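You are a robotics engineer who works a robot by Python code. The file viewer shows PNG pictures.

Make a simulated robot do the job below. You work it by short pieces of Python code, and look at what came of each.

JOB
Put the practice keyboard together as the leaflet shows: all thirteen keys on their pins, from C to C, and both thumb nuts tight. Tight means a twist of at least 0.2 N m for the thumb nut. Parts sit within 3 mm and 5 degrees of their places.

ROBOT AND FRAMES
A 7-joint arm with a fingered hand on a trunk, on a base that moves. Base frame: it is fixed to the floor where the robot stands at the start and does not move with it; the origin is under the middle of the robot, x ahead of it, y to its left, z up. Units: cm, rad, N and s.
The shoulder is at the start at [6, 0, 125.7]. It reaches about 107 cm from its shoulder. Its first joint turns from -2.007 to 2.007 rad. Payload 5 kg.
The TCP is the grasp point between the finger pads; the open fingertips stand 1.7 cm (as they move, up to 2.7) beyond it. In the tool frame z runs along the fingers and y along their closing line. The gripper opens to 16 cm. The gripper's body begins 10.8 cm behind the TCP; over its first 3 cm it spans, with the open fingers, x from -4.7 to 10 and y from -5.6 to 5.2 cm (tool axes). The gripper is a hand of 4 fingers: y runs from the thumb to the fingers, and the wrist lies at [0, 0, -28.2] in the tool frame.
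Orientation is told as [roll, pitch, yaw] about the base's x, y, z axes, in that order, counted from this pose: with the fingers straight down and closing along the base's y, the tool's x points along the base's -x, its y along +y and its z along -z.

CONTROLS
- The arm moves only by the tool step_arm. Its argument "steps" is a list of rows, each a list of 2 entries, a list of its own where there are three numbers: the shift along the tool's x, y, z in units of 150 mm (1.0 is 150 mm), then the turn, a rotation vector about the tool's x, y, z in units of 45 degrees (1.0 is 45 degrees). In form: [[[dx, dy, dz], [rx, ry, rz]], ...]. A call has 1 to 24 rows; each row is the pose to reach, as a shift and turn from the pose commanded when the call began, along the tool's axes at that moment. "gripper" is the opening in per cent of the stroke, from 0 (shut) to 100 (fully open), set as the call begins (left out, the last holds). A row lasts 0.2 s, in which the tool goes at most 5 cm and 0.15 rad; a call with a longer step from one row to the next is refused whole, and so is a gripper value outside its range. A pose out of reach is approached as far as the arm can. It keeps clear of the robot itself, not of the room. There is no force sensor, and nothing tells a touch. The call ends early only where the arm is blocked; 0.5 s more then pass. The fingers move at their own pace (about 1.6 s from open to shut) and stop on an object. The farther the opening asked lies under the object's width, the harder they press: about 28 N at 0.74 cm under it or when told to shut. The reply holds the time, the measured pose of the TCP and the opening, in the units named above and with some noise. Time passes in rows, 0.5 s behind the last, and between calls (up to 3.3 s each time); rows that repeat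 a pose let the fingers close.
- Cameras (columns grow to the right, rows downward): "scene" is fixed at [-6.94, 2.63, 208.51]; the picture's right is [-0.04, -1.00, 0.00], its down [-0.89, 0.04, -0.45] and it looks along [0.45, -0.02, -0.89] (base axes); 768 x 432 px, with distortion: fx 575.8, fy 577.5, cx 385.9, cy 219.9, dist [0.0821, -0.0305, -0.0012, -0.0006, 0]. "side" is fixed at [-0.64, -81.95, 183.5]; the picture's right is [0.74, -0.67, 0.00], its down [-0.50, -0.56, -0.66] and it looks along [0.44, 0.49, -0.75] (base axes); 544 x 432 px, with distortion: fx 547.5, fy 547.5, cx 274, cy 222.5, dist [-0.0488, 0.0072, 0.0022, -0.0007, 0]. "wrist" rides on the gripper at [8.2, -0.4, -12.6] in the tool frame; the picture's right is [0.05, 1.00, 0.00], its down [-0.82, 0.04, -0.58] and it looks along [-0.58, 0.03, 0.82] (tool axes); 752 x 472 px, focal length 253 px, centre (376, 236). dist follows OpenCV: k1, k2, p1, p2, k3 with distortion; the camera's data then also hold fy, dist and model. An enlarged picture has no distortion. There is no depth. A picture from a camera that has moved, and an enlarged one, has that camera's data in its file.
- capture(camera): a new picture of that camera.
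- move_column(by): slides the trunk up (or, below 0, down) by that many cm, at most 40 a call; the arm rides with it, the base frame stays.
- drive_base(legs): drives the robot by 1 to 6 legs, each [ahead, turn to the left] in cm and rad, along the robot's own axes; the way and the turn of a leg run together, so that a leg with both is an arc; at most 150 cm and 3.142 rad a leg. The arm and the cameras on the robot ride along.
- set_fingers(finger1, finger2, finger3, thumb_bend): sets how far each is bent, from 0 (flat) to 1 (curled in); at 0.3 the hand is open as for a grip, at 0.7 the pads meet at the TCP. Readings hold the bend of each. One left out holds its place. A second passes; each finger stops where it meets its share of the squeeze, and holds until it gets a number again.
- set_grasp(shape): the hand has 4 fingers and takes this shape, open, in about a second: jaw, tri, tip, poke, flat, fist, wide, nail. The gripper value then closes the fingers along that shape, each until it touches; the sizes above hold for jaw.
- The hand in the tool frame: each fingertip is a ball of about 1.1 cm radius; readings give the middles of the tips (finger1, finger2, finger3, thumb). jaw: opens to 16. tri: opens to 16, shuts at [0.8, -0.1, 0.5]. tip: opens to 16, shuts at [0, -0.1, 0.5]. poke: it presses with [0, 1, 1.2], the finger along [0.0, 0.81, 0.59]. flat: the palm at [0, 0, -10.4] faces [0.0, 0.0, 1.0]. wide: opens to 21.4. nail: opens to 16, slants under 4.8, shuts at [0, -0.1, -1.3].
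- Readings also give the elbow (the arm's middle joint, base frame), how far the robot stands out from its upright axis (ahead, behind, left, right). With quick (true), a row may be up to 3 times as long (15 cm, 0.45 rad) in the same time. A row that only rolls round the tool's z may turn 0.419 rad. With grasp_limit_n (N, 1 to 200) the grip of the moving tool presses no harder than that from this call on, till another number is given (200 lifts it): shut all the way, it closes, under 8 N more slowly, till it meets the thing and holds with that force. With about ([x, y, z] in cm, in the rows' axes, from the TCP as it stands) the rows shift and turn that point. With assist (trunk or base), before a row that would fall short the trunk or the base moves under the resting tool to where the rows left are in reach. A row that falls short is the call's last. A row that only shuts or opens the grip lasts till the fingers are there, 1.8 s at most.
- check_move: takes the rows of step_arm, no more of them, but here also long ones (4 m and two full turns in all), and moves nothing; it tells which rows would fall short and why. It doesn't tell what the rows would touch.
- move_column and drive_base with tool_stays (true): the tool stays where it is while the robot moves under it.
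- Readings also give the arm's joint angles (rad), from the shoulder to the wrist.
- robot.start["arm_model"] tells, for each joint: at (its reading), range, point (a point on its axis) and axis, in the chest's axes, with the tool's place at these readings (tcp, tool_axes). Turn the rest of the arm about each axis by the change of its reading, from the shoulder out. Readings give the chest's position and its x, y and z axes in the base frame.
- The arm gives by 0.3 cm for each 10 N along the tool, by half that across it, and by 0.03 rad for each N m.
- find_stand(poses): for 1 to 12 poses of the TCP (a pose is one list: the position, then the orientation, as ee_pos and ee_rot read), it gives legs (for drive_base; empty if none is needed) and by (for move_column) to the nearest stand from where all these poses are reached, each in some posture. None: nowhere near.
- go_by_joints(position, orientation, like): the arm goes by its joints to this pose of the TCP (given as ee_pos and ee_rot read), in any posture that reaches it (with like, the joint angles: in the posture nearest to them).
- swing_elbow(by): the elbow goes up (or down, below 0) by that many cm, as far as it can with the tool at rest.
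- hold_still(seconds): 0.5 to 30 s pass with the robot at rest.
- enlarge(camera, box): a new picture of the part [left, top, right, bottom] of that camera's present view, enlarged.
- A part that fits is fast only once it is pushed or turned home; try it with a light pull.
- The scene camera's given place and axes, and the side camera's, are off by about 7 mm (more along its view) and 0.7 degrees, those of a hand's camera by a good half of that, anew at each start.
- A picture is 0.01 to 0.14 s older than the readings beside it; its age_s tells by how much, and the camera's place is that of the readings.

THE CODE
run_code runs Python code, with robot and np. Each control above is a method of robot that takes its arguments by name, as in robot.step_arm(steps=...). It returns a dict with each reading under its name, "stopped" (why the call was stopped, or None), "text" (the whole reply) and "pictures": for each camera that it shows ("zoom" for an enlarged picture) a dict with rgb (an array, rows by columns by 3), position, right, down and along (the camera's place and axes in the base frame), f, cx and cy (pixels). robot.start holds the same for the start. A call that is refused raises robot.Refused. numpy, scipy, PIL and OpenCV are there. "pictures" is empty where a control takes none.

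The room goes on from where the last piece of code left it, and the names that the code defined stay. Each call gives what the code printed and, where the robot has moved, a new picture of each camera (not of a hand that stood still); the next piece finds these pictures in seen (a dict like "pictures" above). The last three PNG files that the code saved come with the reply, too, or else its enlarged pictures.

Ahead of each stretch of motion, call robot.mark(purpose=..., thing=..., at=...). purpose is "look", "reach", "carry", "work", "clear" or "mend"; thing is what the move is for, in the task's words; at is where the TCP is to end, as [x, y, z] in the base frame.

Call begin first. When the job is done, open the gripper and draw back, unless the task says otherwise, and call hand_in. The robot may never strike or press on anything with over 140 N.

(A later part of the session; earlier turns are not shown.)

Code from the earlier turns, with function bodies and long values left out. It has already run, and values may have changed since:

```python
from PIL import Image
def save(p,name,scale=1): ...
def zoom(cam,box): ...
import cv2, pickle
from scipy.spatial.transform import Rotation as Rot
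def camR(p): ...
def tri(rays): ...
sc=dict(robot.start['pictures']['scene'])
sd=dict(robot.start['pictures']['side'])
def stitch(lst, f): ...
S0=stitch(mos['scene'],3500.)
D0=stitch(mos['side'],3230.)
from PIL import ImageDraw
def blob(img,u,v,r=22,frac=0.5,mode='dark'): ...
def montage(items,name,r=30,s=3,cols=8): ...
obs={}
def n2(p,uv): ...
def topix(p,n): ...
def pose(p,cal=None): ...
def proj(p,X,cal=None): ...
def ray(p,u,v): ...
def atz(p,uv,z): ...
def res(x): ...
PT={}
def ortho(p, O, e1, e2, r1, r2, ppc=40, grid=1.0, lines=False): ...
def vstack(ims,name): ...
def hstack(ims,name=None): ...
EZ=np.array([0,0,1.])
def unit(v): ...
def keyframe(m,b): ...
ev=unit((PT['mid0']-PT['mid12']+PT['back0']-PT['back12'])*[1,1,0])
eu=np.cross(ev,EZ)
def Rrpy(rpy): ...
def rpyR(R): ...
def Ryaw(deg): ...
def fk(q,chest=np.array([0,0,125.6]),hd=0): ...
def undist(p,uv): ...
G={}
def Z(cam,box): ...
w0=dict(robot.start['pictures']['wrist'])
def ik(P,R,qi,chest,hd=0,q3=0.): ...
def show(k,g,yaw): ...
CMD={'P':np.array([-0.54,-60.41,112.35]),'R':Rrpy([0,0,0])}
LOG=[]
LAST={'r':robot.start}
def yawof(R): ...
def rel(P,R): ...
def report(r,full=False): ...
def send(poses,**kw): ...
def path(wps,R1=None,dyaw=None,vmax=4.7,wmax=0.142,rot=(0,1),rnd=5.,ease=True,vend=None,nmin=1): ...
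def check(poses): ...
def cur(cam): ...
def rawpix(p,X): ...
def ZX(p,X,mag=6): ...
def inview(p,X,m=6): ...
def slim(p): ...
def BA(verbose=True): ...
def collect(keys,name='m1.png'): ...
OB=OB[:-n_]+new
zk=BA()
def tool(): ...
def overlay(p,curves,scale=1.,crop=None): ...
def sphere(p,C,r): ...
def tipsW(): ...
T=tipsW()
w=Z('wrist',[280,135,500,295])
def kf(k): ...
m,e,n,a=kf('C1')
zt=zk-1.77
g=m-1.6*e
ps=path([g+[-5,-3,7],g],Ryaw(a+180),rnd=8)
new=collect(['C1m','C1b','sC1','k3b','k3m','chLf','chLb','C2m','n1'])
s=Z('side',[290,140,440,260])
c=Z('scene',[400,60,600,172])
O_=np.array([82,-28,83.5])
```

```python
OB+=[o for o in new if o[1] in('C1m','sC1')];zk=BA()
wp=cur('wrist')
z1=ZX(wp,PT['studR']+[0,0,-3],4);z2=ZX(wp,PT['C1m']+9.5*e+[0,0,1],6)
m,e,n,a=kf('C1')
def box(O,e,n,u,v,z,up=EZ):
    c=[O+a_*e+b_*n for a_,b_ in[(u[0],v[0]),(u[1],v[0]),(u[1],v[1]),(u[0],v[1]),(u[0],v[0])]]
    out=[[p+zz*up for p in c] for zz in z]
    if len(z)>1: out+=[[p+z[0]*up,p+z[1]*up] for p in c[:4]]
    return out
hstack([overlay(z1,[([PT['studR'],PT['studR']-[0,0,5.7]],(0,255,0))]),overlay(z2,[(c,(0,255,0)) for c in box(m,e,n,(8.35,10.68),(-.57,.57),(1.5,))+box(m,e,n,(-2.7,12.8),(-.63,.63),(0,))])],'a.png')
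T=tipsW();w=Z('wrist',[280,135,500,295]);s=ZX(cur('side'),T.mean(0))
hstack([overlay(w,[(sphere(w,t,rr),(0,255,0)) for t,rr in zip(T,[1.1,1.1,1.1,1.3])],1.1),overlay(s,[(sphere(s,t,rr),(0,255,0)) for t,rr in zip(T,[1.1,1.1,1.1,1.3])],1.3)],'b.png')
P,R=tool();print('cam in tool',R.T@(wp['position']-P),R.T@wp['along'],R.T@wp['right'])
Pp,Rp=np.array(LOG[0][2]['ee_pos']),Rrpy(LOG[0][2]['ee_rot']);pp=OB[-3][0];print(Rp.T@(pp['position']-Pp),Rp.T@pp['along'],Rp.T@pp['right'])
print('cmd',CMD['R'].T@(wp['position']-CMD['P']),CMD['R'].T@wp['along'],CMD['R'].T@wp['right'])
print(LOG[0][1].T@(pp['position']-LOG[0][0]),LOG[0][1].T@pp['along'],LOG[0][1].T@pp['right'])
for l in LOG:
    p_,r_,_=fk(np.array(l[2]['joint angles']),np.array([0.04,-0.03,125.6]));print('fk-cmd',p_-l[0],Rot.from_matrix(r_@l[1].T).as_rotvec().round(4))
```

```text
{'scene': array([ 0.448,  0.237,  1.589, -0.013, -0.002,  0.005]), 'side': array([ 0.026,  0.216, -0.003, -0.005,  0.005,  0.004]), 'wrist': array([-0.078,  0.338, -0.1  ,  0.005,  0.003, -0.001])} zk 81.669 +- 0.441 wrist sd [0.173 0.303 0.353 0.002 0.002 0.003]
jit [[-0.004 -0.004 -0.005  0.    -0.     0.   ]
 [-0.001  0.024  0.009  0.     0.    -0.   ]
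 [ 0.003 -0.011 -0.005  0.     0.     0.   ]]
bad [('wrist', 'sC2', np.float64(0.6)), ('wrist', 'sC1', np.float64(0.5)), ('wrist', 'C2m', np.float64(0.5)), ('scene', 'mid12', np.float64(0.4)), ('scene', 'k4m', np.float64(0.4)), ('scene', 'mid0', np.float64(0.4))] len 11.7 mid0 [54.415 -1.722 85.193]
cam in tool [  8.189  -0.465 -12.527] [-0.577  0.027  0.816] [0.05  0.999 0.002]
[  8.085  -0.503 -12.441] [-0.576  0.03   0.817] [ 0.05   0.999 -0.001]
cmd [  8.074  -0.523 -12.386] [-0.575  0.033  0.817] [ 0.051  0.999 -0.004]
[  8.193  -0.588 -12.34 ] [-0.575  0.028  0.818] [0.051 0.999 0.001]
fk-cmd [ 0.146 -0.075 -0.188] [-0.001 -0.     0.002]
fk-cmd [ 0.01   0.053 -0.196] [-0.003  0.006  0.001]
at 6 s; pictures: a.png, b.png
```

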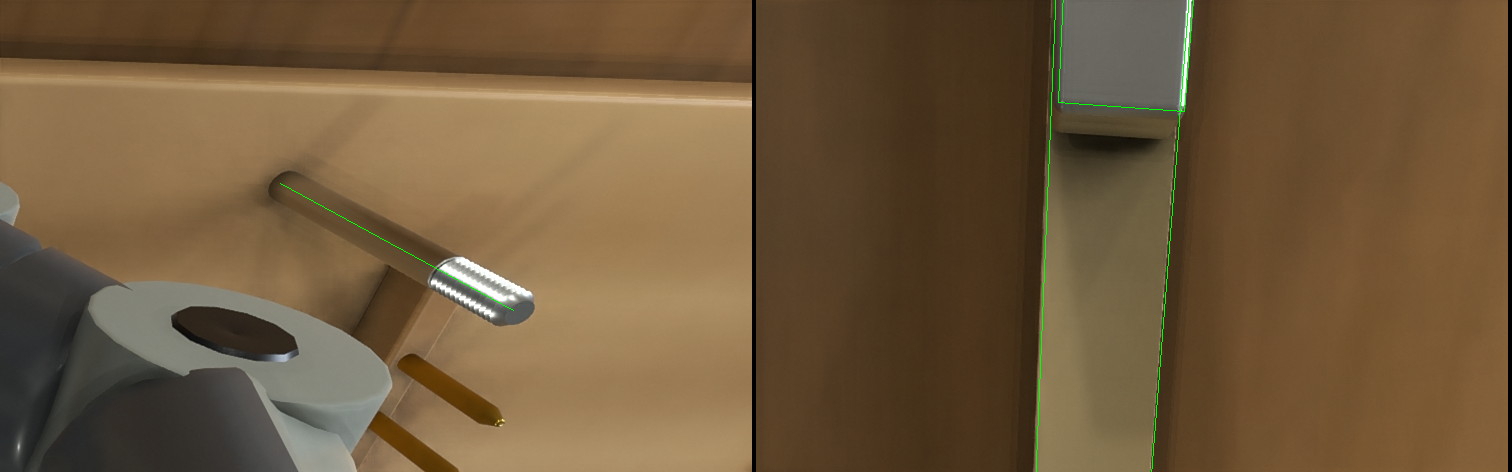

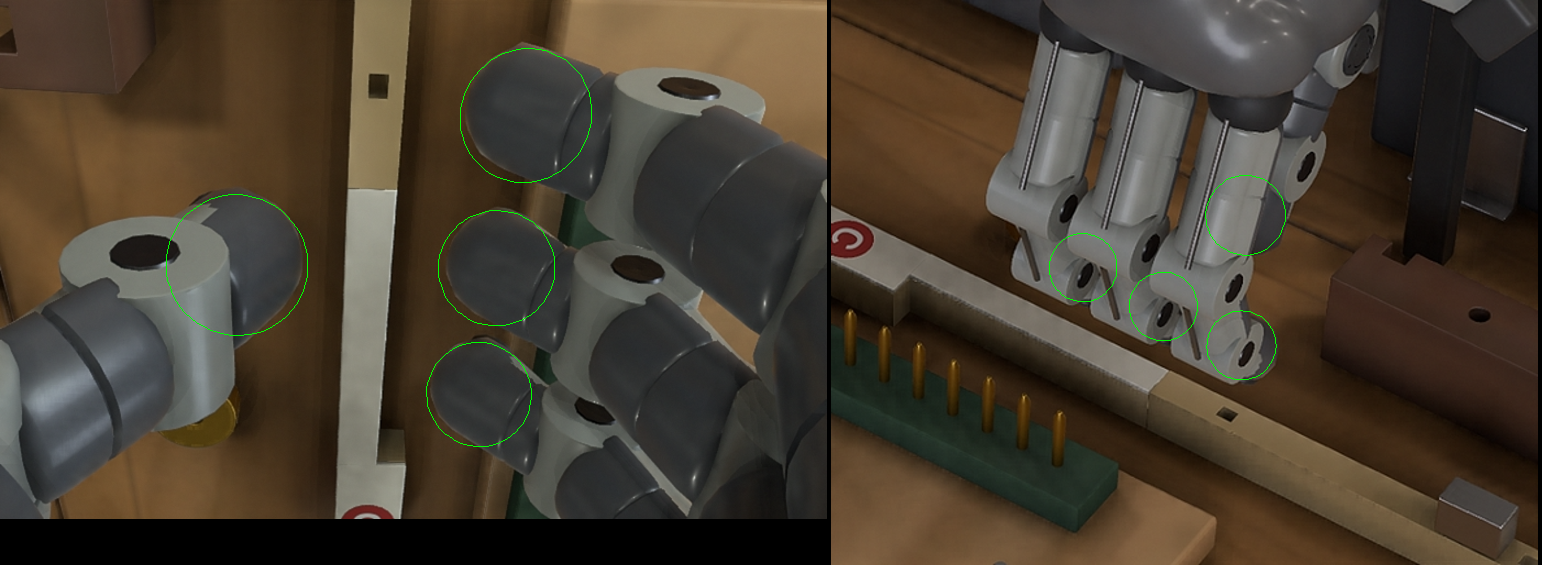

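```python
MS=[]
def addmount(p,r):
    P,R=np.array(r['ee_pos']),Rrpy(r['ee_rot']);MS.append(np.r_[R.T@(np.array(p['position'])-P),Rot.from_matrix(R.T@camR(p)).as_rotvec()])
addmount(w0,robot.start);addmount(pp,LOG[0][2]);addmount(wp,LOG[1][2])
def truetool(p=None):
    p=p or cur('wrist');m=np.mean(MS,0);R=camR(p)@Rot.from_rotvec(m[3:]).as_matrix().T
    return np.array(p['position'])-R@m[:3],R
tool=truetool
_rep=report
def report(r,full=False):
    LAST['r']=r;p=r['pictures'].get('wrist') or cur('wrist');addmount(p,r);P,R=truetool(p)
    LOG.append((CMD['P'].copy(),CMD['R'].copy(),{k:v for k,v in r.items() if k!='pictures'}))
    print('t',r['time'],'stop',r['stopped'],'pos',P.round(2),'err',(P-CMD['P']).round(2),'roterr',Rot.from_matrix(R@CMD['R'].T).as_rotvec().round(4),'open',r['opening'],'q',np.array(r['joint angles']).round(2),'chest',r['chest position'][2])
    print('  tips',r['fingertips'])
    if full or r['stopped']: print(r['text'])
def comp(Pt,Rt):
    """command that brings the true pose to (Pt,Rt), given the present small offset"""
    P,R=tool();return Pt-(P-CMD['P']),(R@CMD['R'].T).T@Rt
def hold(n=1): return [(CMD['P'].copy(),CMD['R'].copy())]*n
print(np.array(MS))
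zt=zk-1.76;m,e,n,a=kf('C1');g=m-1.55*e;g[2]=zt+1.85
Pc,Rc=comp(g,Ryaw(a+180))
robot.mark(purpose='reach',thing='low C key',at=list(g))
r=send(path([Pc],Rc,rot=(0,.5)))
T=tipsW();w=Z('wrist',[280,135,500,295]);s=ZX(cur('side'),T.mean(0))
hstack([overlay(w,[(sphere(w,t,rr),(0,255,0)) for t,rr in zip(T,[1.05,1.05,1.05,1.2])],1.1),overlay(s,[],1.3)],'b.png')
```

```text
[[  8.074  -0.474 -12.503  -0.492  -0.466   1.466]
 [  8.085  -0.503 -12.441  -0.491  -0.465   1.469]
 [  8.189  -0.465 -12.527  -0.489  -0.468   1.468]]
t 7.0 stop None pos [ 75.99 -15.01  81.97] err [0.19 0.02 0.09] roterr [-0.005  0.009 -0.003] open 2.54 q [ 0.22  1.32  0.03  0.93 -0.32  1.05  2.47] chest 125.81
  tips [[3.03, 2.41, 0.72], [0.01, 2.11, 0.62], [-3.17, 2.22, 0.61], [0.03, -2.53, 0.38]]
at 7 s; pictures: scene, wrist, side, b.png
```

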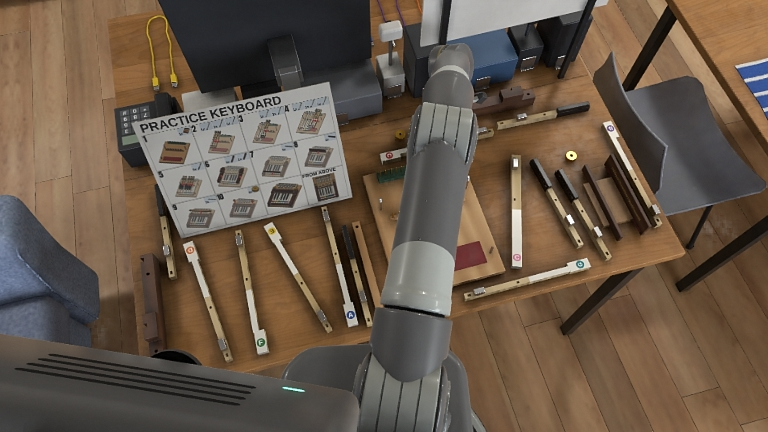

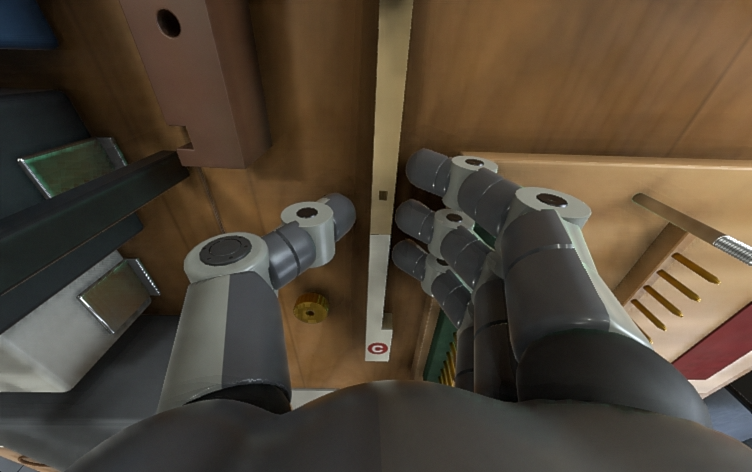

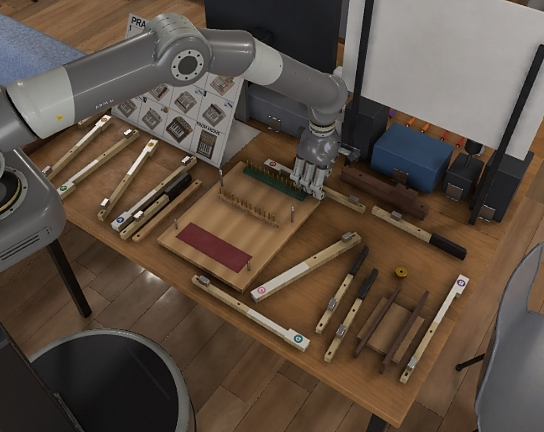

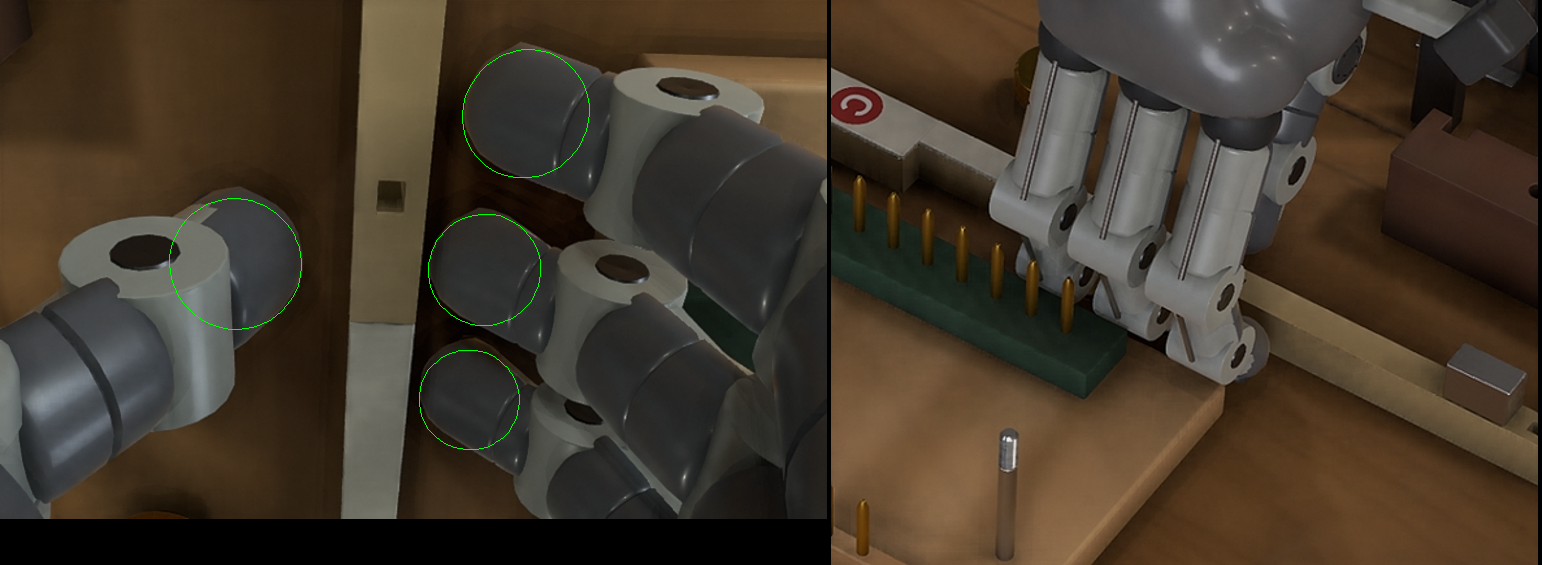

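```python
r=send(hold(1),gripper=0,grasp_limit_n=15)
T=tipsW();w=Z('wrist',[280,135,500,295]);s=ZX(cur('side'),T.mean(0))
hstack([overlay(w,[(sphere(w,t,rr),(0,255,0)) for t,rr in zip(T,[1.05,1.05,1.05,1.2])],1.1),overlay(s,[],1.3)],'b.png')
s=Z('side',[150,150,330,295]);O=PT['mid0']*[1,1,0]
ev=unit((PT['mid0']-PT['mid12']+PT['back0']-PT['back12'])*[1,1,0]);eu=np.cross(ev,EZ)
hstack([ortho(p,O+(zt+1.78)*EZ,-ev,eu,(-6,24),(-22,16),ppc=22) for p in (D0,s)],'a.png')
```

```text
t 8.1 stop None pos [ 75.77 -15.22  81.98] err [-0.04 -0.2   0.1 ] roterr [-0.004 -0.002 -0.003] open 0.77 q [ 0.23  1.31  0.03  0.95 -0.32  1.03  2.47] chest 125.76
  tips [[3.01, 1.29, 0.73], [-0.02, 1.43, 0.67], [-3.04, 1.23, 0.79], [-0.07, -1.93, 0.48]]
at 8 s; pictures: scene, wrist, side, b.png, a.png
```

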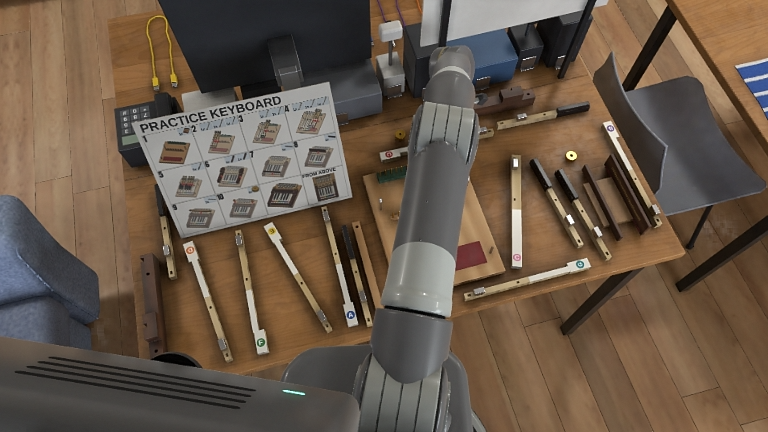

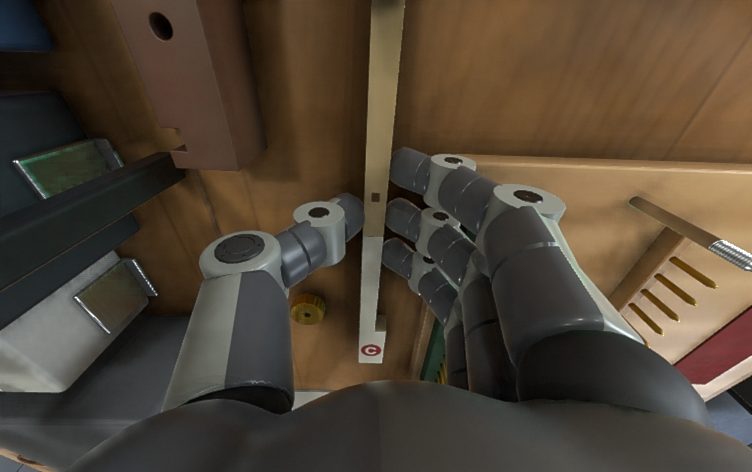

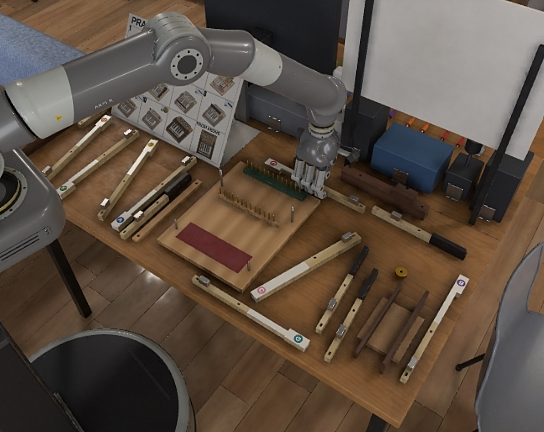

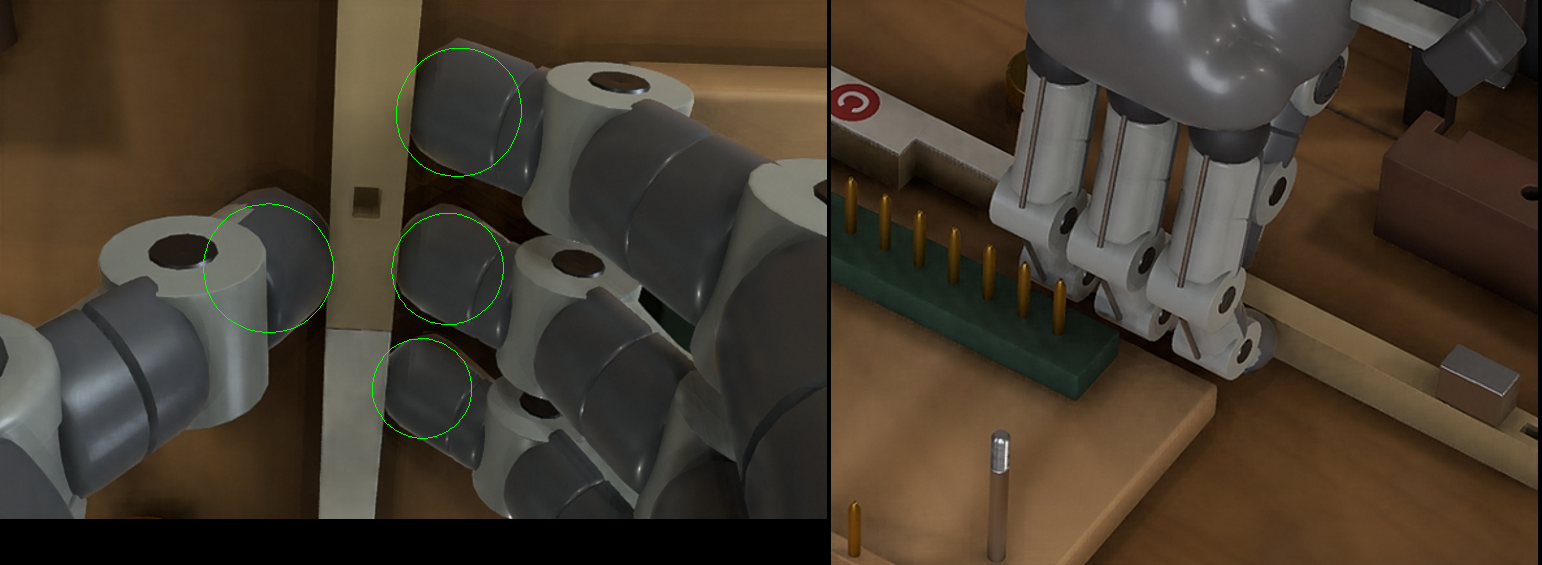

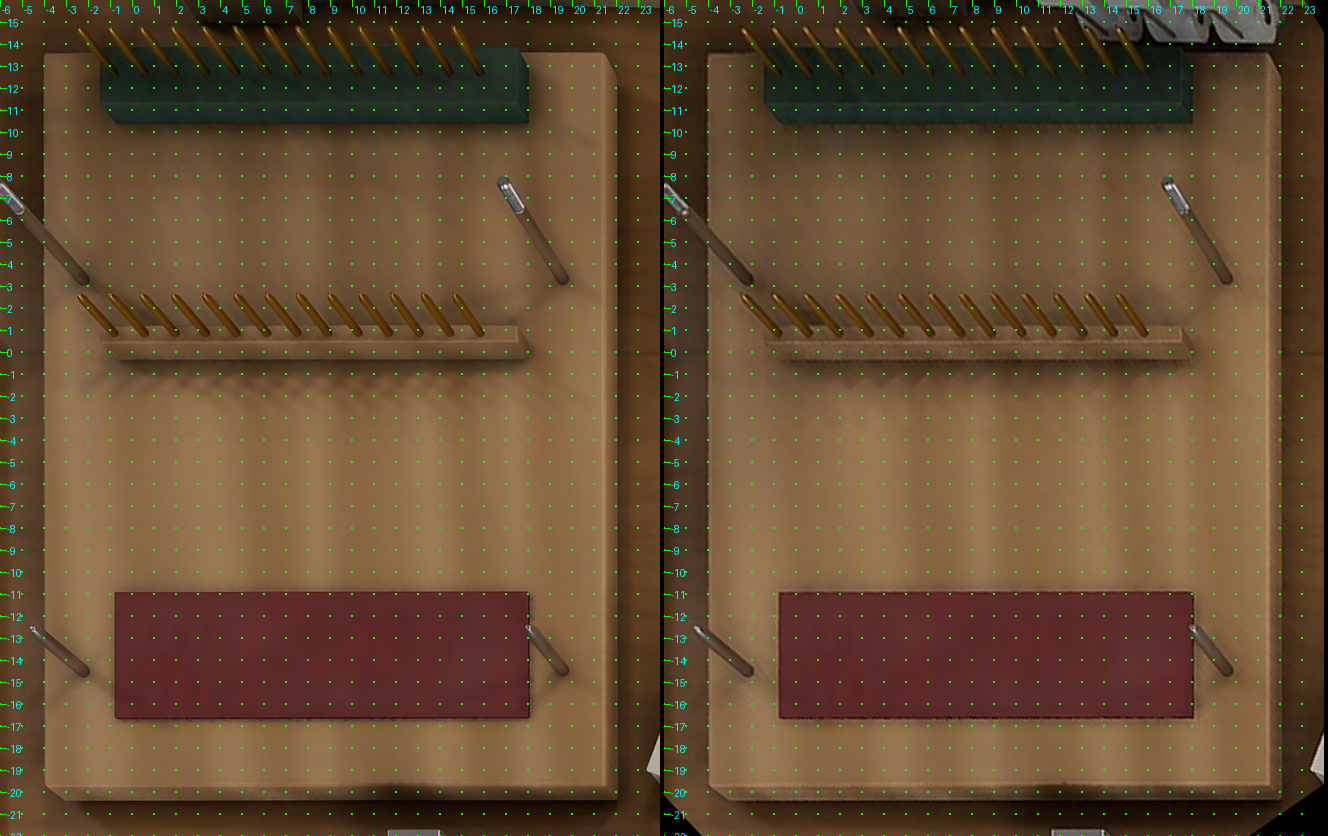

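```python
OB+=[o for o in collect(['n1'])];
BD={'O':PT['mid0']*[1,1,0]+zt*EZ,'R':np.array([eu,ev,EZ]).T}
PITCH=1.3708;LH=11.70
def bd(u,v,z): return BD['O']+BD['R']@np.array([u,v,z])
def byaw(): return np.degrees(np.arctan2(BD['R'][1,0],BD['R'][0,0]))
# hand model (spheres in the tool frame) for an opening w
def handpts(w):
    out=[];y=w/2+1.08
    def seg(a,b,r,n=4): out.extend([np.r_[np.array(a)+(np.array(b)-np.array(a))*t,r] for t in np.linspace(0,1,n)])
    for x in(3,0,-3):
        seg((x,y,.65),(x,y+1.85,-1.0),1.08);seg((x,y+1.85,-1.0),(x,y+3.15,-4.9),1.2);seg((x,y+3.15,-4.9),(x,3.8,-11),1.3)
    y+=.17;seg((0,-y,.42),(0,-y-1.45,-1.2),1.22);seg((0,-y-1.45,-1.2),(0,-y-3.8,-4.5),1.4);seg((0,-y-3.8,-4.5),(0,-4,-11),1.5)
    for x in(-2.2,2.2):
        for yy in(-3,3): out.append([x,yy,-13.3,2.9])
    out.append([8.8,-.3,-13.5,1.9]);seg((0,0,-18),(0,0,-30),4.6)
    return np.array(out)
def quad(a,b,c,d,st=0.7):
    a,b,c,d=map(np.array,(a,b,c,d));n1=int(np.linalg.norm(b-a)/st)+2;n2_=int(np.linalg.norm(d-a)/st)+2
    s,t=np.meshgrid(np.linspace(0,1,n1),np.linspace(0,1,n2_));s=s.reshape(-1,1);t=t.reshape(-1,1)
    return (1-t)*((1-s)*a+s*b)+t*((1-s)*d+s*c)
def boxpts(O,R,u,v,z,st=0.35):
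    c=lambda a,b,c_:O+R@np.array([a,b,c_]);out=[]
    for zz in z: out.append(quad(c(u[0],v[0],zz),c(u[1],v[0],zz),c(u[1],v[1],zz),c(u[0],v[1],zz),st))
    for vv in v: out.append(quad(c(u[0],vv,z[0]),c(u[1],vv,z[0]),c(u[1],vv,z[1]),c(u[0],vv,z[1]),st))
    for uu in u: out.append(quad(c(uu,v[0],z[0]),c(uu,v[1],z[0]),c(uu,v[1],z[1]),c(uu,v[0],z[1]),st))
    return np.vstack(out)
FIX={}
for k,(a_,b_) in {'leafTR':((329,82),(250,59)),'leafTL':((130,122),(130,13)),'leafBR':((352,197),(220,166)),'leafBL':((181,237),(110,113)),'legfoot':((435,107),(347,166)),'leg2':((561,76),(476,226))}.items():
    FIX[k],e_=tri([ray(sc,*undist(sc,a_)),ray(sd,*undist(sd,b_))]);print(k,FIX[k],np.round(e_,2))
Pn,Rn=tool();g=bd(-1.55,0,7.3+1.85)
up=Pn+[-0.2,0,10.5];mid=g+[0,0,2.5]
ps=path([up,mid,g],Ryaw(byaw()+180),rot=(0.27,0.9),rnd=4)
robot.mark(purpose='carry',thing='low C key',at=list(bd(-1.55,0,5.8)))
if check(ps): r=send(ps)
```

```text
leafTR [ 76.425  11.348 106.291] [0.13 0.13]
leafTL [ 67.327  52.705 106.139] [0.12 0.12]
leafBR [61.686  8.105 80.769] [0.25 0.25]
leafBL [52.227 48.889 80.834] [0.18 0.18]
legfoot [ 88.035 -14.723  80.182] [0.02 0.02]
leg2 [ 97.727 -50.621  78.444] [0.07 0.07]
16 rows; every row is in reach
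fingertips at the last pose, as now bent (base frame): [[56.1, -2.7, 88.3], [53.2, -3.5, 88.3], [50.2, -4.0, 88.3], [52.4, -0.2, 88.5]]
t 11.8 stop None pos [52.9  -2.08 88.9 ] err [-0.   -0.01 -0.16] roterr [0.002 0.006 0.002] open 0.76 q [ 0.33  0.75  0.32  2.03 -0.66  0.51  1.61] chest 125.65
  tips [[3.02, 1.39, 0.64], [-0.03, 1.21, 0.71], [-2.99, 1.3, 0.59], [0.01, -1.78, 0.44]]
at 12 s; pictures: scene, wrist, side, m1.png
```

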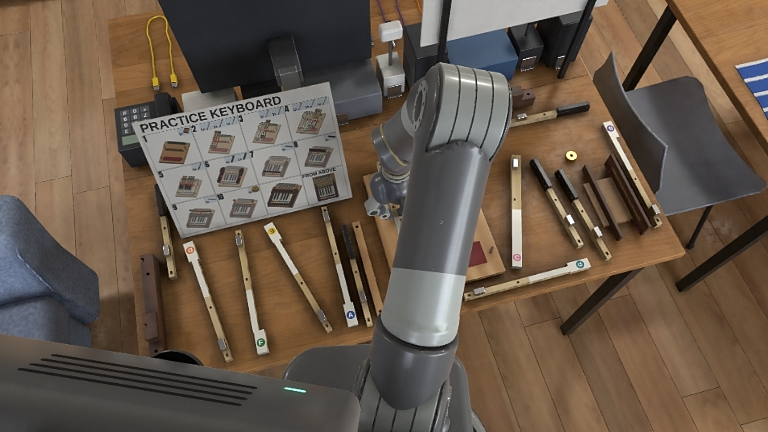

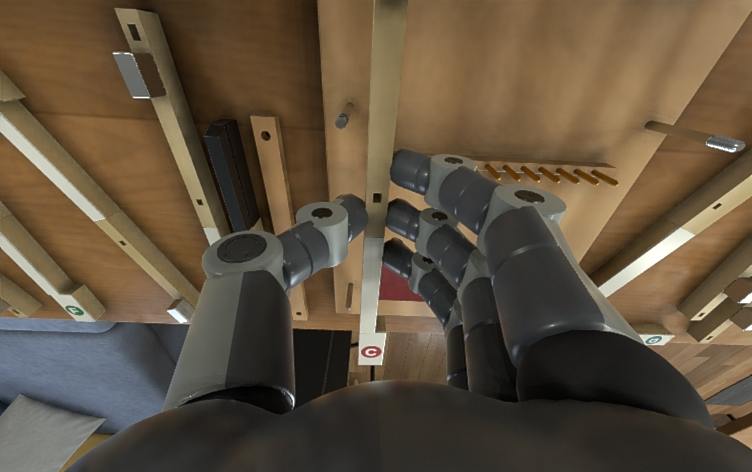

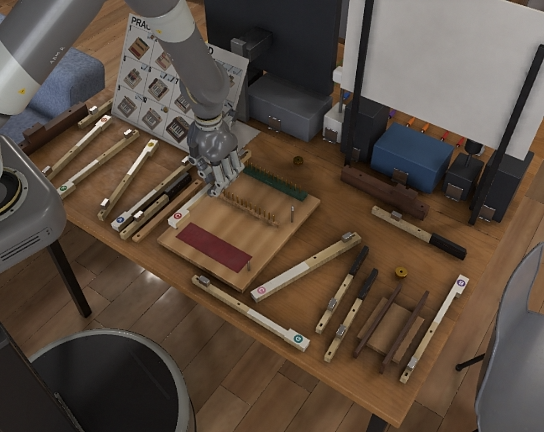

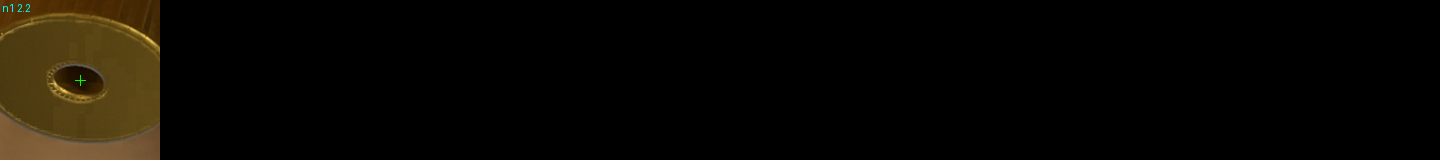

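```python
new=collect(['Am','Em','r1','C2m','sG','sF','Fm','Ab'] [:7])
wp=cur('wrist');sp=cur('side')
z1=Z('wrist',[300,90,460,230]);z2=Z('wrist',[460,110,752,200]);s=ZX(sp,bd(0,0,6),4.5)
hstack([overlay(z1,[]),overlay(z2,[])],'a.png');save(s,'b.png',2)
```

```text
at 12 s; pictures: m1.png, a.png, b.png
```

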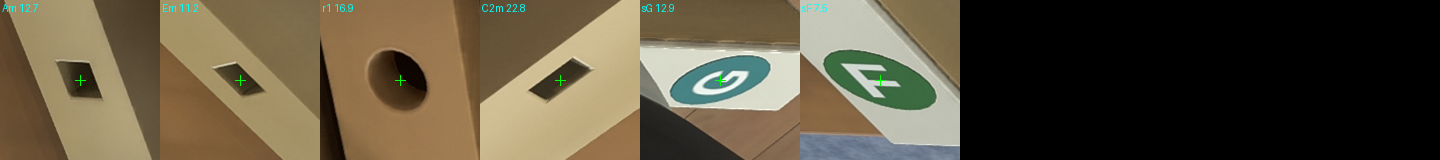

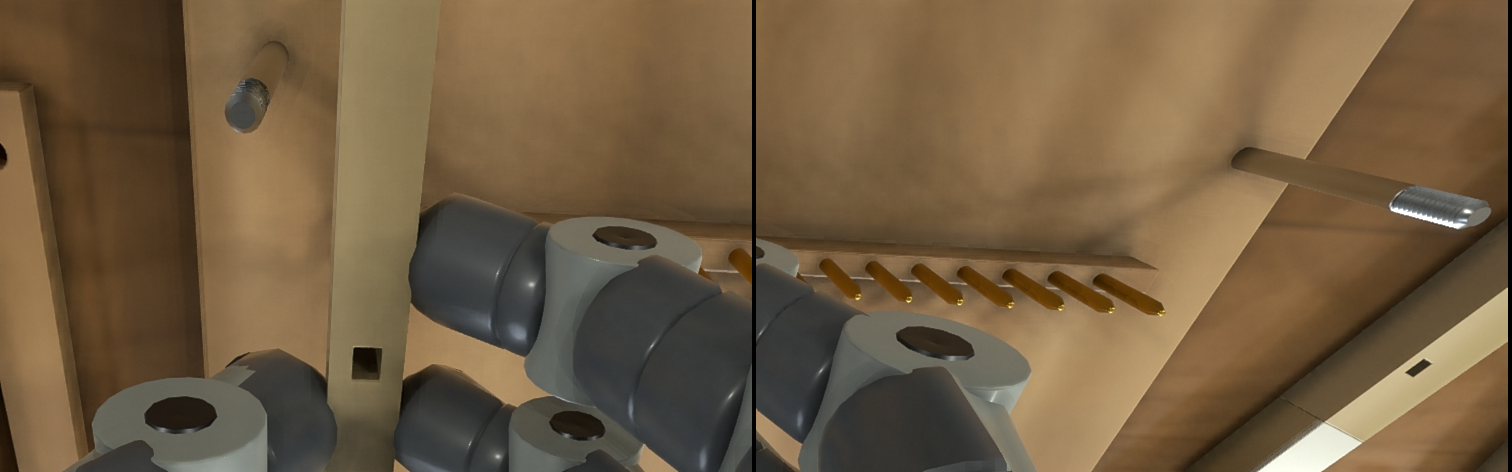

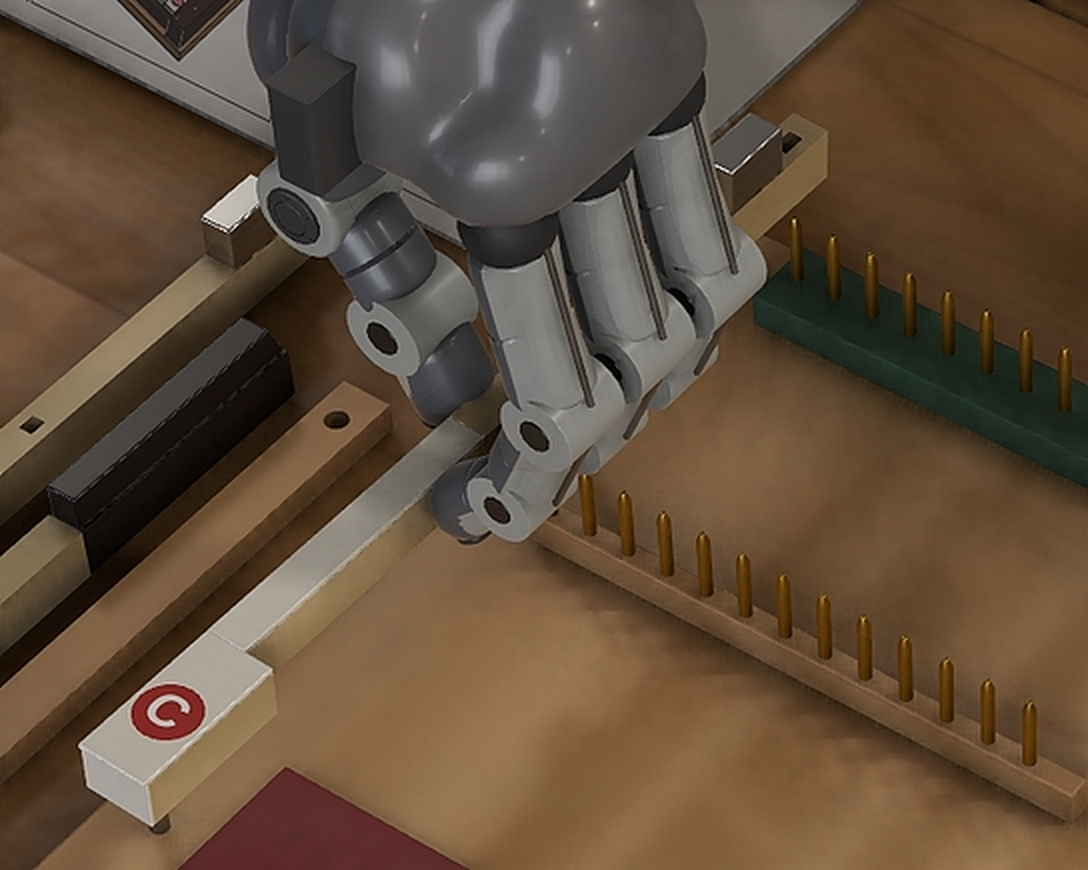

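```python
new=[(p,k,uv+({'r1':np.array([-3,0])}.get(k,0))) for p,k,uv in new]
OB+=new;zk=BA();zt=zk-1.76
print(np.mean(MS,0),np.std(MS,0))
HK=1.76;WK=0.63
SLOT={'C1':0,'D':2,'E':4,'F':5,'G':7,'A':9,'B':11,'C2':12}
def boxedges(u,v,z,which='tvb'):
    E=[];c=[(u[0],v[0]),(u[1],v[0]),(u[1],v[1]),(u[0],v[1])]
    for i in range(4):
        a,b=c[i],c[(i+1)%4]
        if 't' in which:E.append((a+(z[1],),b+(z[1],)))
        if 'b' in which:E.append((a+(z[0],),b+(z[0],)))
        if 'v' in which:E.append((a+(z[0],),a+(z[1],)))
    return E
def circ(u,v,z,r,n=12):
    t=np.linspace(0,2*np.pi,n+1);r=r*1.012;return [((u+r*np.cos(a),v+r*np.sin(a),z),(u+r*np.cos(b),v+r*np.sin(b),z)) for a,b in zip(t[:-1],t[1:])]
def keymodel(k):
    E=[];Bx=[];wv=(-WK,WK)
    holes=boxedges((-.28,.28),(-.23,.23),(0,HK),'t')+boxedges((LH-.4,LH+.4),(-.23,.23),(0,HK),'t')
    if k in SLOT:
        i=list(SLOT).index(k);hc=-0.49-2.35*i+PITCH*SLOT[k];hv=(hc-1.12,hc+1.12);u0=-12.5;wu=(8.33,10.65)
        if k=='C2': wv=(hv[0],WK)
        Bx.append(((-17.5,-12.5),hv,(0,HK+.02)));E+=[e for e in boxedges(*Bx[-1]) if not(e[0][0]==-12.5 and e[1][0]==-12.5)]
        E+=circ(-15.34,hc,HK+.03,0.93,16);E.append(((-2.7,wv[0],HK),(-2.7,wv[1],HK)))
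    else:
        u0=-12.3;wu=(5.3,7.63);Bx.append(((-12.0,-3.3),(-.5,.5),(HK,HK+1.15)));E+=boxedges((-11.85,-3.3),(-.49,.49),(HK,HK+1.15),'t');E.append(((-3.3,wv[0],HK),(-3.3,wv[1],HK)))
    Bx.append(((u0,12.8),wv,(0,HK)));E+=[e for e in boxedges(*Bx[-1]) if not(k in SLOT and e[0][0]==u0 and e[1][0]==u0)]
    Bx.append((wu,(-.56,.56),(HK,HK+1.5)));E+=boxedges(*Bx[-1],'tv')
    return {'E':E,'H':holes,'B':Bx,'C':[]}
def boardmodel():
    Bx=[((-19.72,13.55),(-21.4,4.1),(0,1.78)),((-.39,.39),(-18.08,.68),(1.78,2.98)),((10.3,12.9),(-18.08,.68),(1.78,2.98))]
    E=boxedges((-16.68,-10.98),(-18.08,.68),(0,1.83),'t')
    C=[((u,-PITCH*i),(3.1,5.0),0.2) for u in(0,LH) for i in range(13)]+[((3.22,v),(2.0,5.6),0.27) for v in(2.2,-19.55)]+[((-14.6,v),(2.0,4.7),0.27) for v in(2.2,-19.55)]
    return {'E':E,'H':[],'B':Bx,'C':C}
def hitbox(o,X,b,eps=0.03):
    lo=np.array([t[0] for t in b])+eps;hi=np.array([t[1] for t in b])-eps;d=X-o;d=np.where(np.abs(d)<1e-9,1e-9,d)
    t1=(lo-o)/d;t2=(hi-o)/d;tn=np.minimum(t1,t2).max(1);tf=np.maximum(t1,t2).min(1);return (tn<tf)&(tn<1)&(tf>0)
def hitsph(o,X,Sp,pad=0.15):
    d=X-o;L=np.linalg.norm(d,axis=1);d=d/L[:,None];c=Sp[:,:3]-o;keep=np.linalg.norm(c,axis=1)>Sp[:,3]+0.5;c=c[keep];rr=Sp[keep,3]
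    t=d@c.T;dd=(c*c).sum(1)[None]-t*t;return ((dd<(rr+pad)**2)&(t>0)&(t<L[:,None]+0.8)).any(1)
def samples(M,O,R,p,occ=(),hand=None,step=0.3):
    o,_=pose(p);ol=R.T@(o-O);X=[];T=[];W=[]
    def add(a,b,w,st):
        a=np.array(a,float);b=np.array(b,float);L=np.linalg.norm(b-a);n=max(1,int(L/st));tt=(np.arange(n)+.5)/n
        if L<1 and n>1: tt=np.linspace(.3,.7,n)
        for t in tt:X.append(a+(b-a)*t);T.append((b-a)/L);W.append(w)
    for a,b in M['E']:add(a,b,1,step)
    for a,b in M['H']:add(a,b,2,0.12)
    for c,z,r in M['C']:
        d=unit([ol[0]-c[0],ol[1]-c[1],0]);n=np.cross(EZ,d)
        for s_ in(-1,1):q=np.array([c[0],c[1],0])+s_*r*n;add(q+z[0]*EZ,q+z[1]*EZ,1,step)
    X=np.array(X);T=np.array(T);W=np.array(W,float);ok=np.ones(len(X),bool)
    for b in M['B']:ok&=~hitbox(ol,X,b)
    Xw=O+X@R.T
    for (M2,O2,R2) in occ:
        for b in M2['B']:ok&=~hitbox(R2.T@(o-O2),(Xw-O2)@R2,b,eps=-0.06)
    if hand is not None:ok&=~hitsph(o,Xw,hand)
    _,Rc=pose(p);ok&=((Xw-o)@Rc[:,2])>1;uv=proj(p,Xw);h,w=p['rgb'].shape[:2];ok&=(uv[:,0]>5)&(uv[:,0]<w-5)&(uv[:,1]>5)&(uv[:,1]<h-5)
    return X[ok],T[ok],W[ok]
def search(p,Xw,Tw,rng):
    uv=proj(p,Xw);t=proj(p,Xw+0.02*Tw)-uv;t/=np.linalg.norm(t,axis=1)[:,None]+1e-9;n=np.stack([-t[:,1],t[:,0]],1)
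    o,Rc=pose(p);ppc=p['f']/((Xw-o)@Rc[:,2]);rp=np.maximum(rng*ppc,2.5);K=int(min(rp.max(),80)*2)+4;s=np.arange(-K,K+1)*0.5
    if '_g' not in p:p['_g']=cv2.GaussianBlur(np.sqrt(p['rgb'].astype(np.float32)+4)*16,(0,0),0.8)
    pr=0
    for a_ in(-2,0,2):
        m=(uv[:,None]+s[None,:,None]*n[:,None]+a_*t[:,None]-0.5).astype(np.float32);pr=pr+cv2.remap(p['_g'],m[...,0],m[...,1],cv2.INTER_LINEAR,borderMode=cv2.BORDER_REPLICATE)/3
    g=np.zeros(pr.shape[:2]);g[:,1:-1]=np.linalg.norm(pr[:,2:]-pr[:,:-2],axis=2)
    pk=np.zeros_like(g);pk[:,1:-1]=(g[:,1:-1]>=g[:,2:])&(g[:,1:-1]>g[:,:-2]);sco=pk*np.sqrt(g)*np.exp(-0.5*(s[None]/rp[:,None]/0.7)**2)*(np.abs(s[None])<=rp[:,None])
    i=np.clip(sco.argmax(1),2,len(s)-3);j=np.arange(len(i));g0,g1,g2=g[j,i-1],g[j,i],g[j,i+1]
    d=s[i]+0.5*np.clip(0.5*(g0-g2)/np.minimum(g0-2*g1+g2,-1e-6),-1,1);w=np.clip((g1-2.5)/6,0,1)*(sco.max(1)>0)
    return uv+d[:,None]*n,n,w,ppc
def fit(M,O,R,pics,prior=(1,1,1,.1,.1,.1),rngs=(0.3,0.2,0.12,0.07,0.05),occ=(),hand=None,piv=(0,0,0),show=None,quiet=False):
    O0,R0_=O.copy(),R.copy();x=np.zeros(6);piv=np.array(piv,float);prior=np.array(prior,float)
    def ap(x):
        Rn=R0_@Rot.from_rotvec(x[3:]).as_matrix();return O0+R0_@(x[:3]+piv)-Rn@piv,Rn
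    for rng in rngs:
        O,R=ap(x);D=[]
        for p in pics:
            X,T,W=samples(M,O,R,p,occ,hand)
            if len(X)==0:continue
            q,n,w,ppc=search(p,O+X@R.T,T@R.T,rng);sg=np.maximum(np.maximum(0.7,0.014*ppc),rng*ppc*0.2);D.append((p,X,q,n,w*W,sg,ppc,pose(p)))
        def rs(x):
            O,R=ap(x);out=[]
            for p,X,q,n,w,sg,_,(o,Rc) in D:
                Y=(O+X@R.T-o)@Rc;uv=Y[:,:2]/Y[:,2:]*p['f']+[p['cx'],p['cy']];out.append(((uv-q)*n).sum(1)/sg)
            return np.concatenate(out)
        w=np.concatenate([d[4] for d in D])
        for it in range(6):
            r0=rs(x);J=np.stack([(rs(x+1e-4*np.eye(6)[i])-r0)/1e-4 for i in range(6)],1);ww=w/(1+r0**2/2)**2*0.3
            Hs=J.T@(J*ww[:,None])+np.diag(1/prior**2);x=x-np.linalg.solve(Hs,J.T@(ww*r0)+x/prior**2)
    O,R=ap(x);r0=rs(x);sd_=np.sqrt(np.diag(np.linalg.inv(Hs)))
    if not quiet:print('fit d',x[:3].round(3),x[3:].round(4),'sd',sd_[:3].round(3),sd_[3:].round(4),'inl',int(((np.abs(r0)<1.5)*(w>0.3)).sum()),'/',len(r0))
    if show:
        ims=[];k0=0
        for p,X,q,n,w_,sg,_,_ in D:
            im=Image.fromarray(p['rgb']);d=ImageDraw.Draw(im);uv=proj(p,O+X@R.T)-.5;rr=r0[k0:k0+len(X)];k0+=len(X)
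            for a_,r_,w1 in zip(uv,rr,w_):d.rectangle([a_[0]-.5,a_[1]-.5,a_[0]+.5,a_[1]+.5],fill=(0,255,0) if abs(r_)<1.5 and w1>.3 else((255,0,0) if w1>.3 else(0,120,255)))
            lo=np.maximum(uv.min(0)-25,0);hi=np.minimum(uv.max(0)+25,im.size);im=im.crop([*lo,*hi])
            if max(im.size)>1000:im=im.resize((np.array(im.size)*1000//max(im.size)).tolist(),Image.LANCZOS)
            ims.append(im)
        pack(ims,show)
    return O,R
def pack(ims,name,Wm=1560):
    rows=[[]]
    for i in ims:
        if sum(j.width+4 for j in rows[-1])+i.width>Wm and rows[-1]:rows.append([])
        rows[-1].append(i)
    vstack([hstack(r_) for r_ in rows],name)
BM=boardmodel();ev=unit((PT['mid0']-PT['mid12']+PT['back0']-PT['back12'])*[1,1,0]);eu=np.cross(ev,EZ)
O_,R_=fit(BM,PT['mid0']*[1,1,0]+zt*EZ,np.array([eu,ev,EZ]).T,[S0,D0],prior=(1,1,1,.003,.003,.1),piv=(0,-8.7,3),show='a.png')
BD={'O':O_,'R':R_};print(BD,byaw(),zt)
KM={k:keymodel(k) for k in G};KP={}
for k in G:
    m=atz(S0,obs[k+'m']['scene'],zk)
    if k+'b' in obs and 'scene' in obs[k+'b']: e=unit((atz(S0,obs[k+'b']['scene'],zk)-m)*[1,1,0])
    else:
        d=m-atz(S0,obs['s'+k]['scene'],zk+.03);hc=-0.49-2.35*list(SLOT).index(k)+PITCH*SLOT[k];a=np.arctan2(d[1],d[0])+np.arctan2(hc,15.34);e=np.array([np.cos(a),np.sin(a),0])
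    print(k,end=' ');KP[k]=fit(KM[k],m-HK*EZ,np.array([e,np.cross(EZ,e),EZ]).T,[S0,D0],prior=(1,1,1,.05,.01,.1),rngs=(.15,.1,.07),piv=(0,0,HK),show={'F':'b.png','k4':'c.png'}.get(k))
```

```text
{'scene': array([ 0.45 ,  0.197,  1.665, -0.013, -0.003,  0.003]), 'side': array([ 0.187,  0.113,  0.145, -0.005,  0.003,  0.002]), 'wrist': array([-0.134,  0.448,  0.018,  0.005,  0.003, -0.003])} zk 81.671 +- 0.423 wrist sd [0.074 0.255 0.338 0.002 0.002 0.002]
jit [[ 0.006 -0.002 -0.005  0.     0.001 -0.   ]
 [ 0.005  0.017 -0.006  0.001  0.001 -0.001]
 [ 0.001 -0.005  0.035  0.    -0.001  0.   ]
 [-0.013  0.013 -0.007 -0.001 -0.001  0.   ]
 [-0.004 -0.015 -0.01   0.    -0.    -0.   ]]
bad [('wrist', 'sC2', np.float64(0.5)), ('wrist', 'C2m', np.float64(0.5)), ('side', 'C1m', np.float64(0.5)), ('scene', 'n1', np.float64(0.5)), ('scene', 'k4m', np.float64(0.5)), ('scene', 'mid12', np.float64(0.4))] len 11.694 mid0 [54.435 -1.618 85.189]
[  8.164  -0.477 -12.459  -0.491  -0.466   1.467] [0.063 0.045 0.048 0.001 0.001 0.001]
fit d [0.001 0.011 0.086] [ 0.    -0.008  0.001] sd [0.004 0.003 0.025] [0.002 0.002 0.   ] inl 953 / 1116
{'O': array([54.448, -1.603, 80.   ]), 'R': array([[ 0.974, -0.226, -0.008],
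       [ 0.226,  0.974, -0.002],
       [ 0.008,  0.   ,  1.   ]])} 13.048936639006936 79.91139101918716
C1 fit d [0.001 0.001 0.006] [ 0.008 -0.001  0.002] sd [0.006 0.01  0.013] [0.004 0.001 0.001] inl 742 / 811
D fit d [0.015 0.005 0.017] [ 0.003 -0.001 -0.001] sd [0.008 0.004 0.009] [0.003 0.001 0.   ] inl 663 / 804
E fit d [ 0.008 -0.003  0.013] [ 0.001 -0.001  0.001] sd [0.007 0.003 0.006] [0.003 0.001 0.   ] inl 762 / 822
F fit d [-0.003  0.003  0.009] [-0.002 -0.     0.001] sd [0.007 0.004 0.007] [0.003 0.001 0.   ] inl 701 / 809
G fit d [ 0.004  0.003 -0.006] [-0.004 -0.002 -0.   ] sd [0.005 0.005 0.012] [0.003 0.001 0.001] inl 729 / 813
A fit d [0.009 0.004 0.001] [-0.001 -0.     0.001] sd [0.007 0.003 0.006] [0.003 0.001 0.   ] inl 763 / 828
B fit d [-0.013 -0.012  0.008] [-0.005 -0.002  0.   ] sd [0.006 0.003 0.006] [0.003 0.001 0.   ] inl 731 / 822
C2 fit d [-0.005  0.01   0.013] [ 0.007 -0.001  0.002] sd [0.007 0.003 0.006] [0.003 0.001 0.   ] inl 725 / 830
k1 fit d [-0.001 -0.002  0.008] [ 0.006 -0.    -0.   ] sd [0.009 0.005 0.012] [0.003 0.001 0.001] inl 523 / 655
k2 fit d [-0.006 -0.009  0.019] [0.016 0.    0.001] sd [0.007 0.003 0.007] [0.003 0.001 0.   ] inl 678 / 774
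k3 fit d [ 0.006 -0.017  0.017] [ 0.011  0.001 -0.001] sd [0.006 0.012 0.016] [0.004 0.002 0.001] inl 573 / 730
k4 fit d [ 0.004 -0.017  0.032] [-0.002 -0.001 -0.001] sd [0.006 0.002 0.007] [0.002 0.001 0.   ] inl 672 / 731
k5 fit d [-0.009 -0.012  0.022] [-0.001  0.    -0.   ] sd [0.006 0.003 0.007] [0.002 0.001 0.   ] inl 645 / 733
at 12 s; pictures: a.png, b.png, c.png
```

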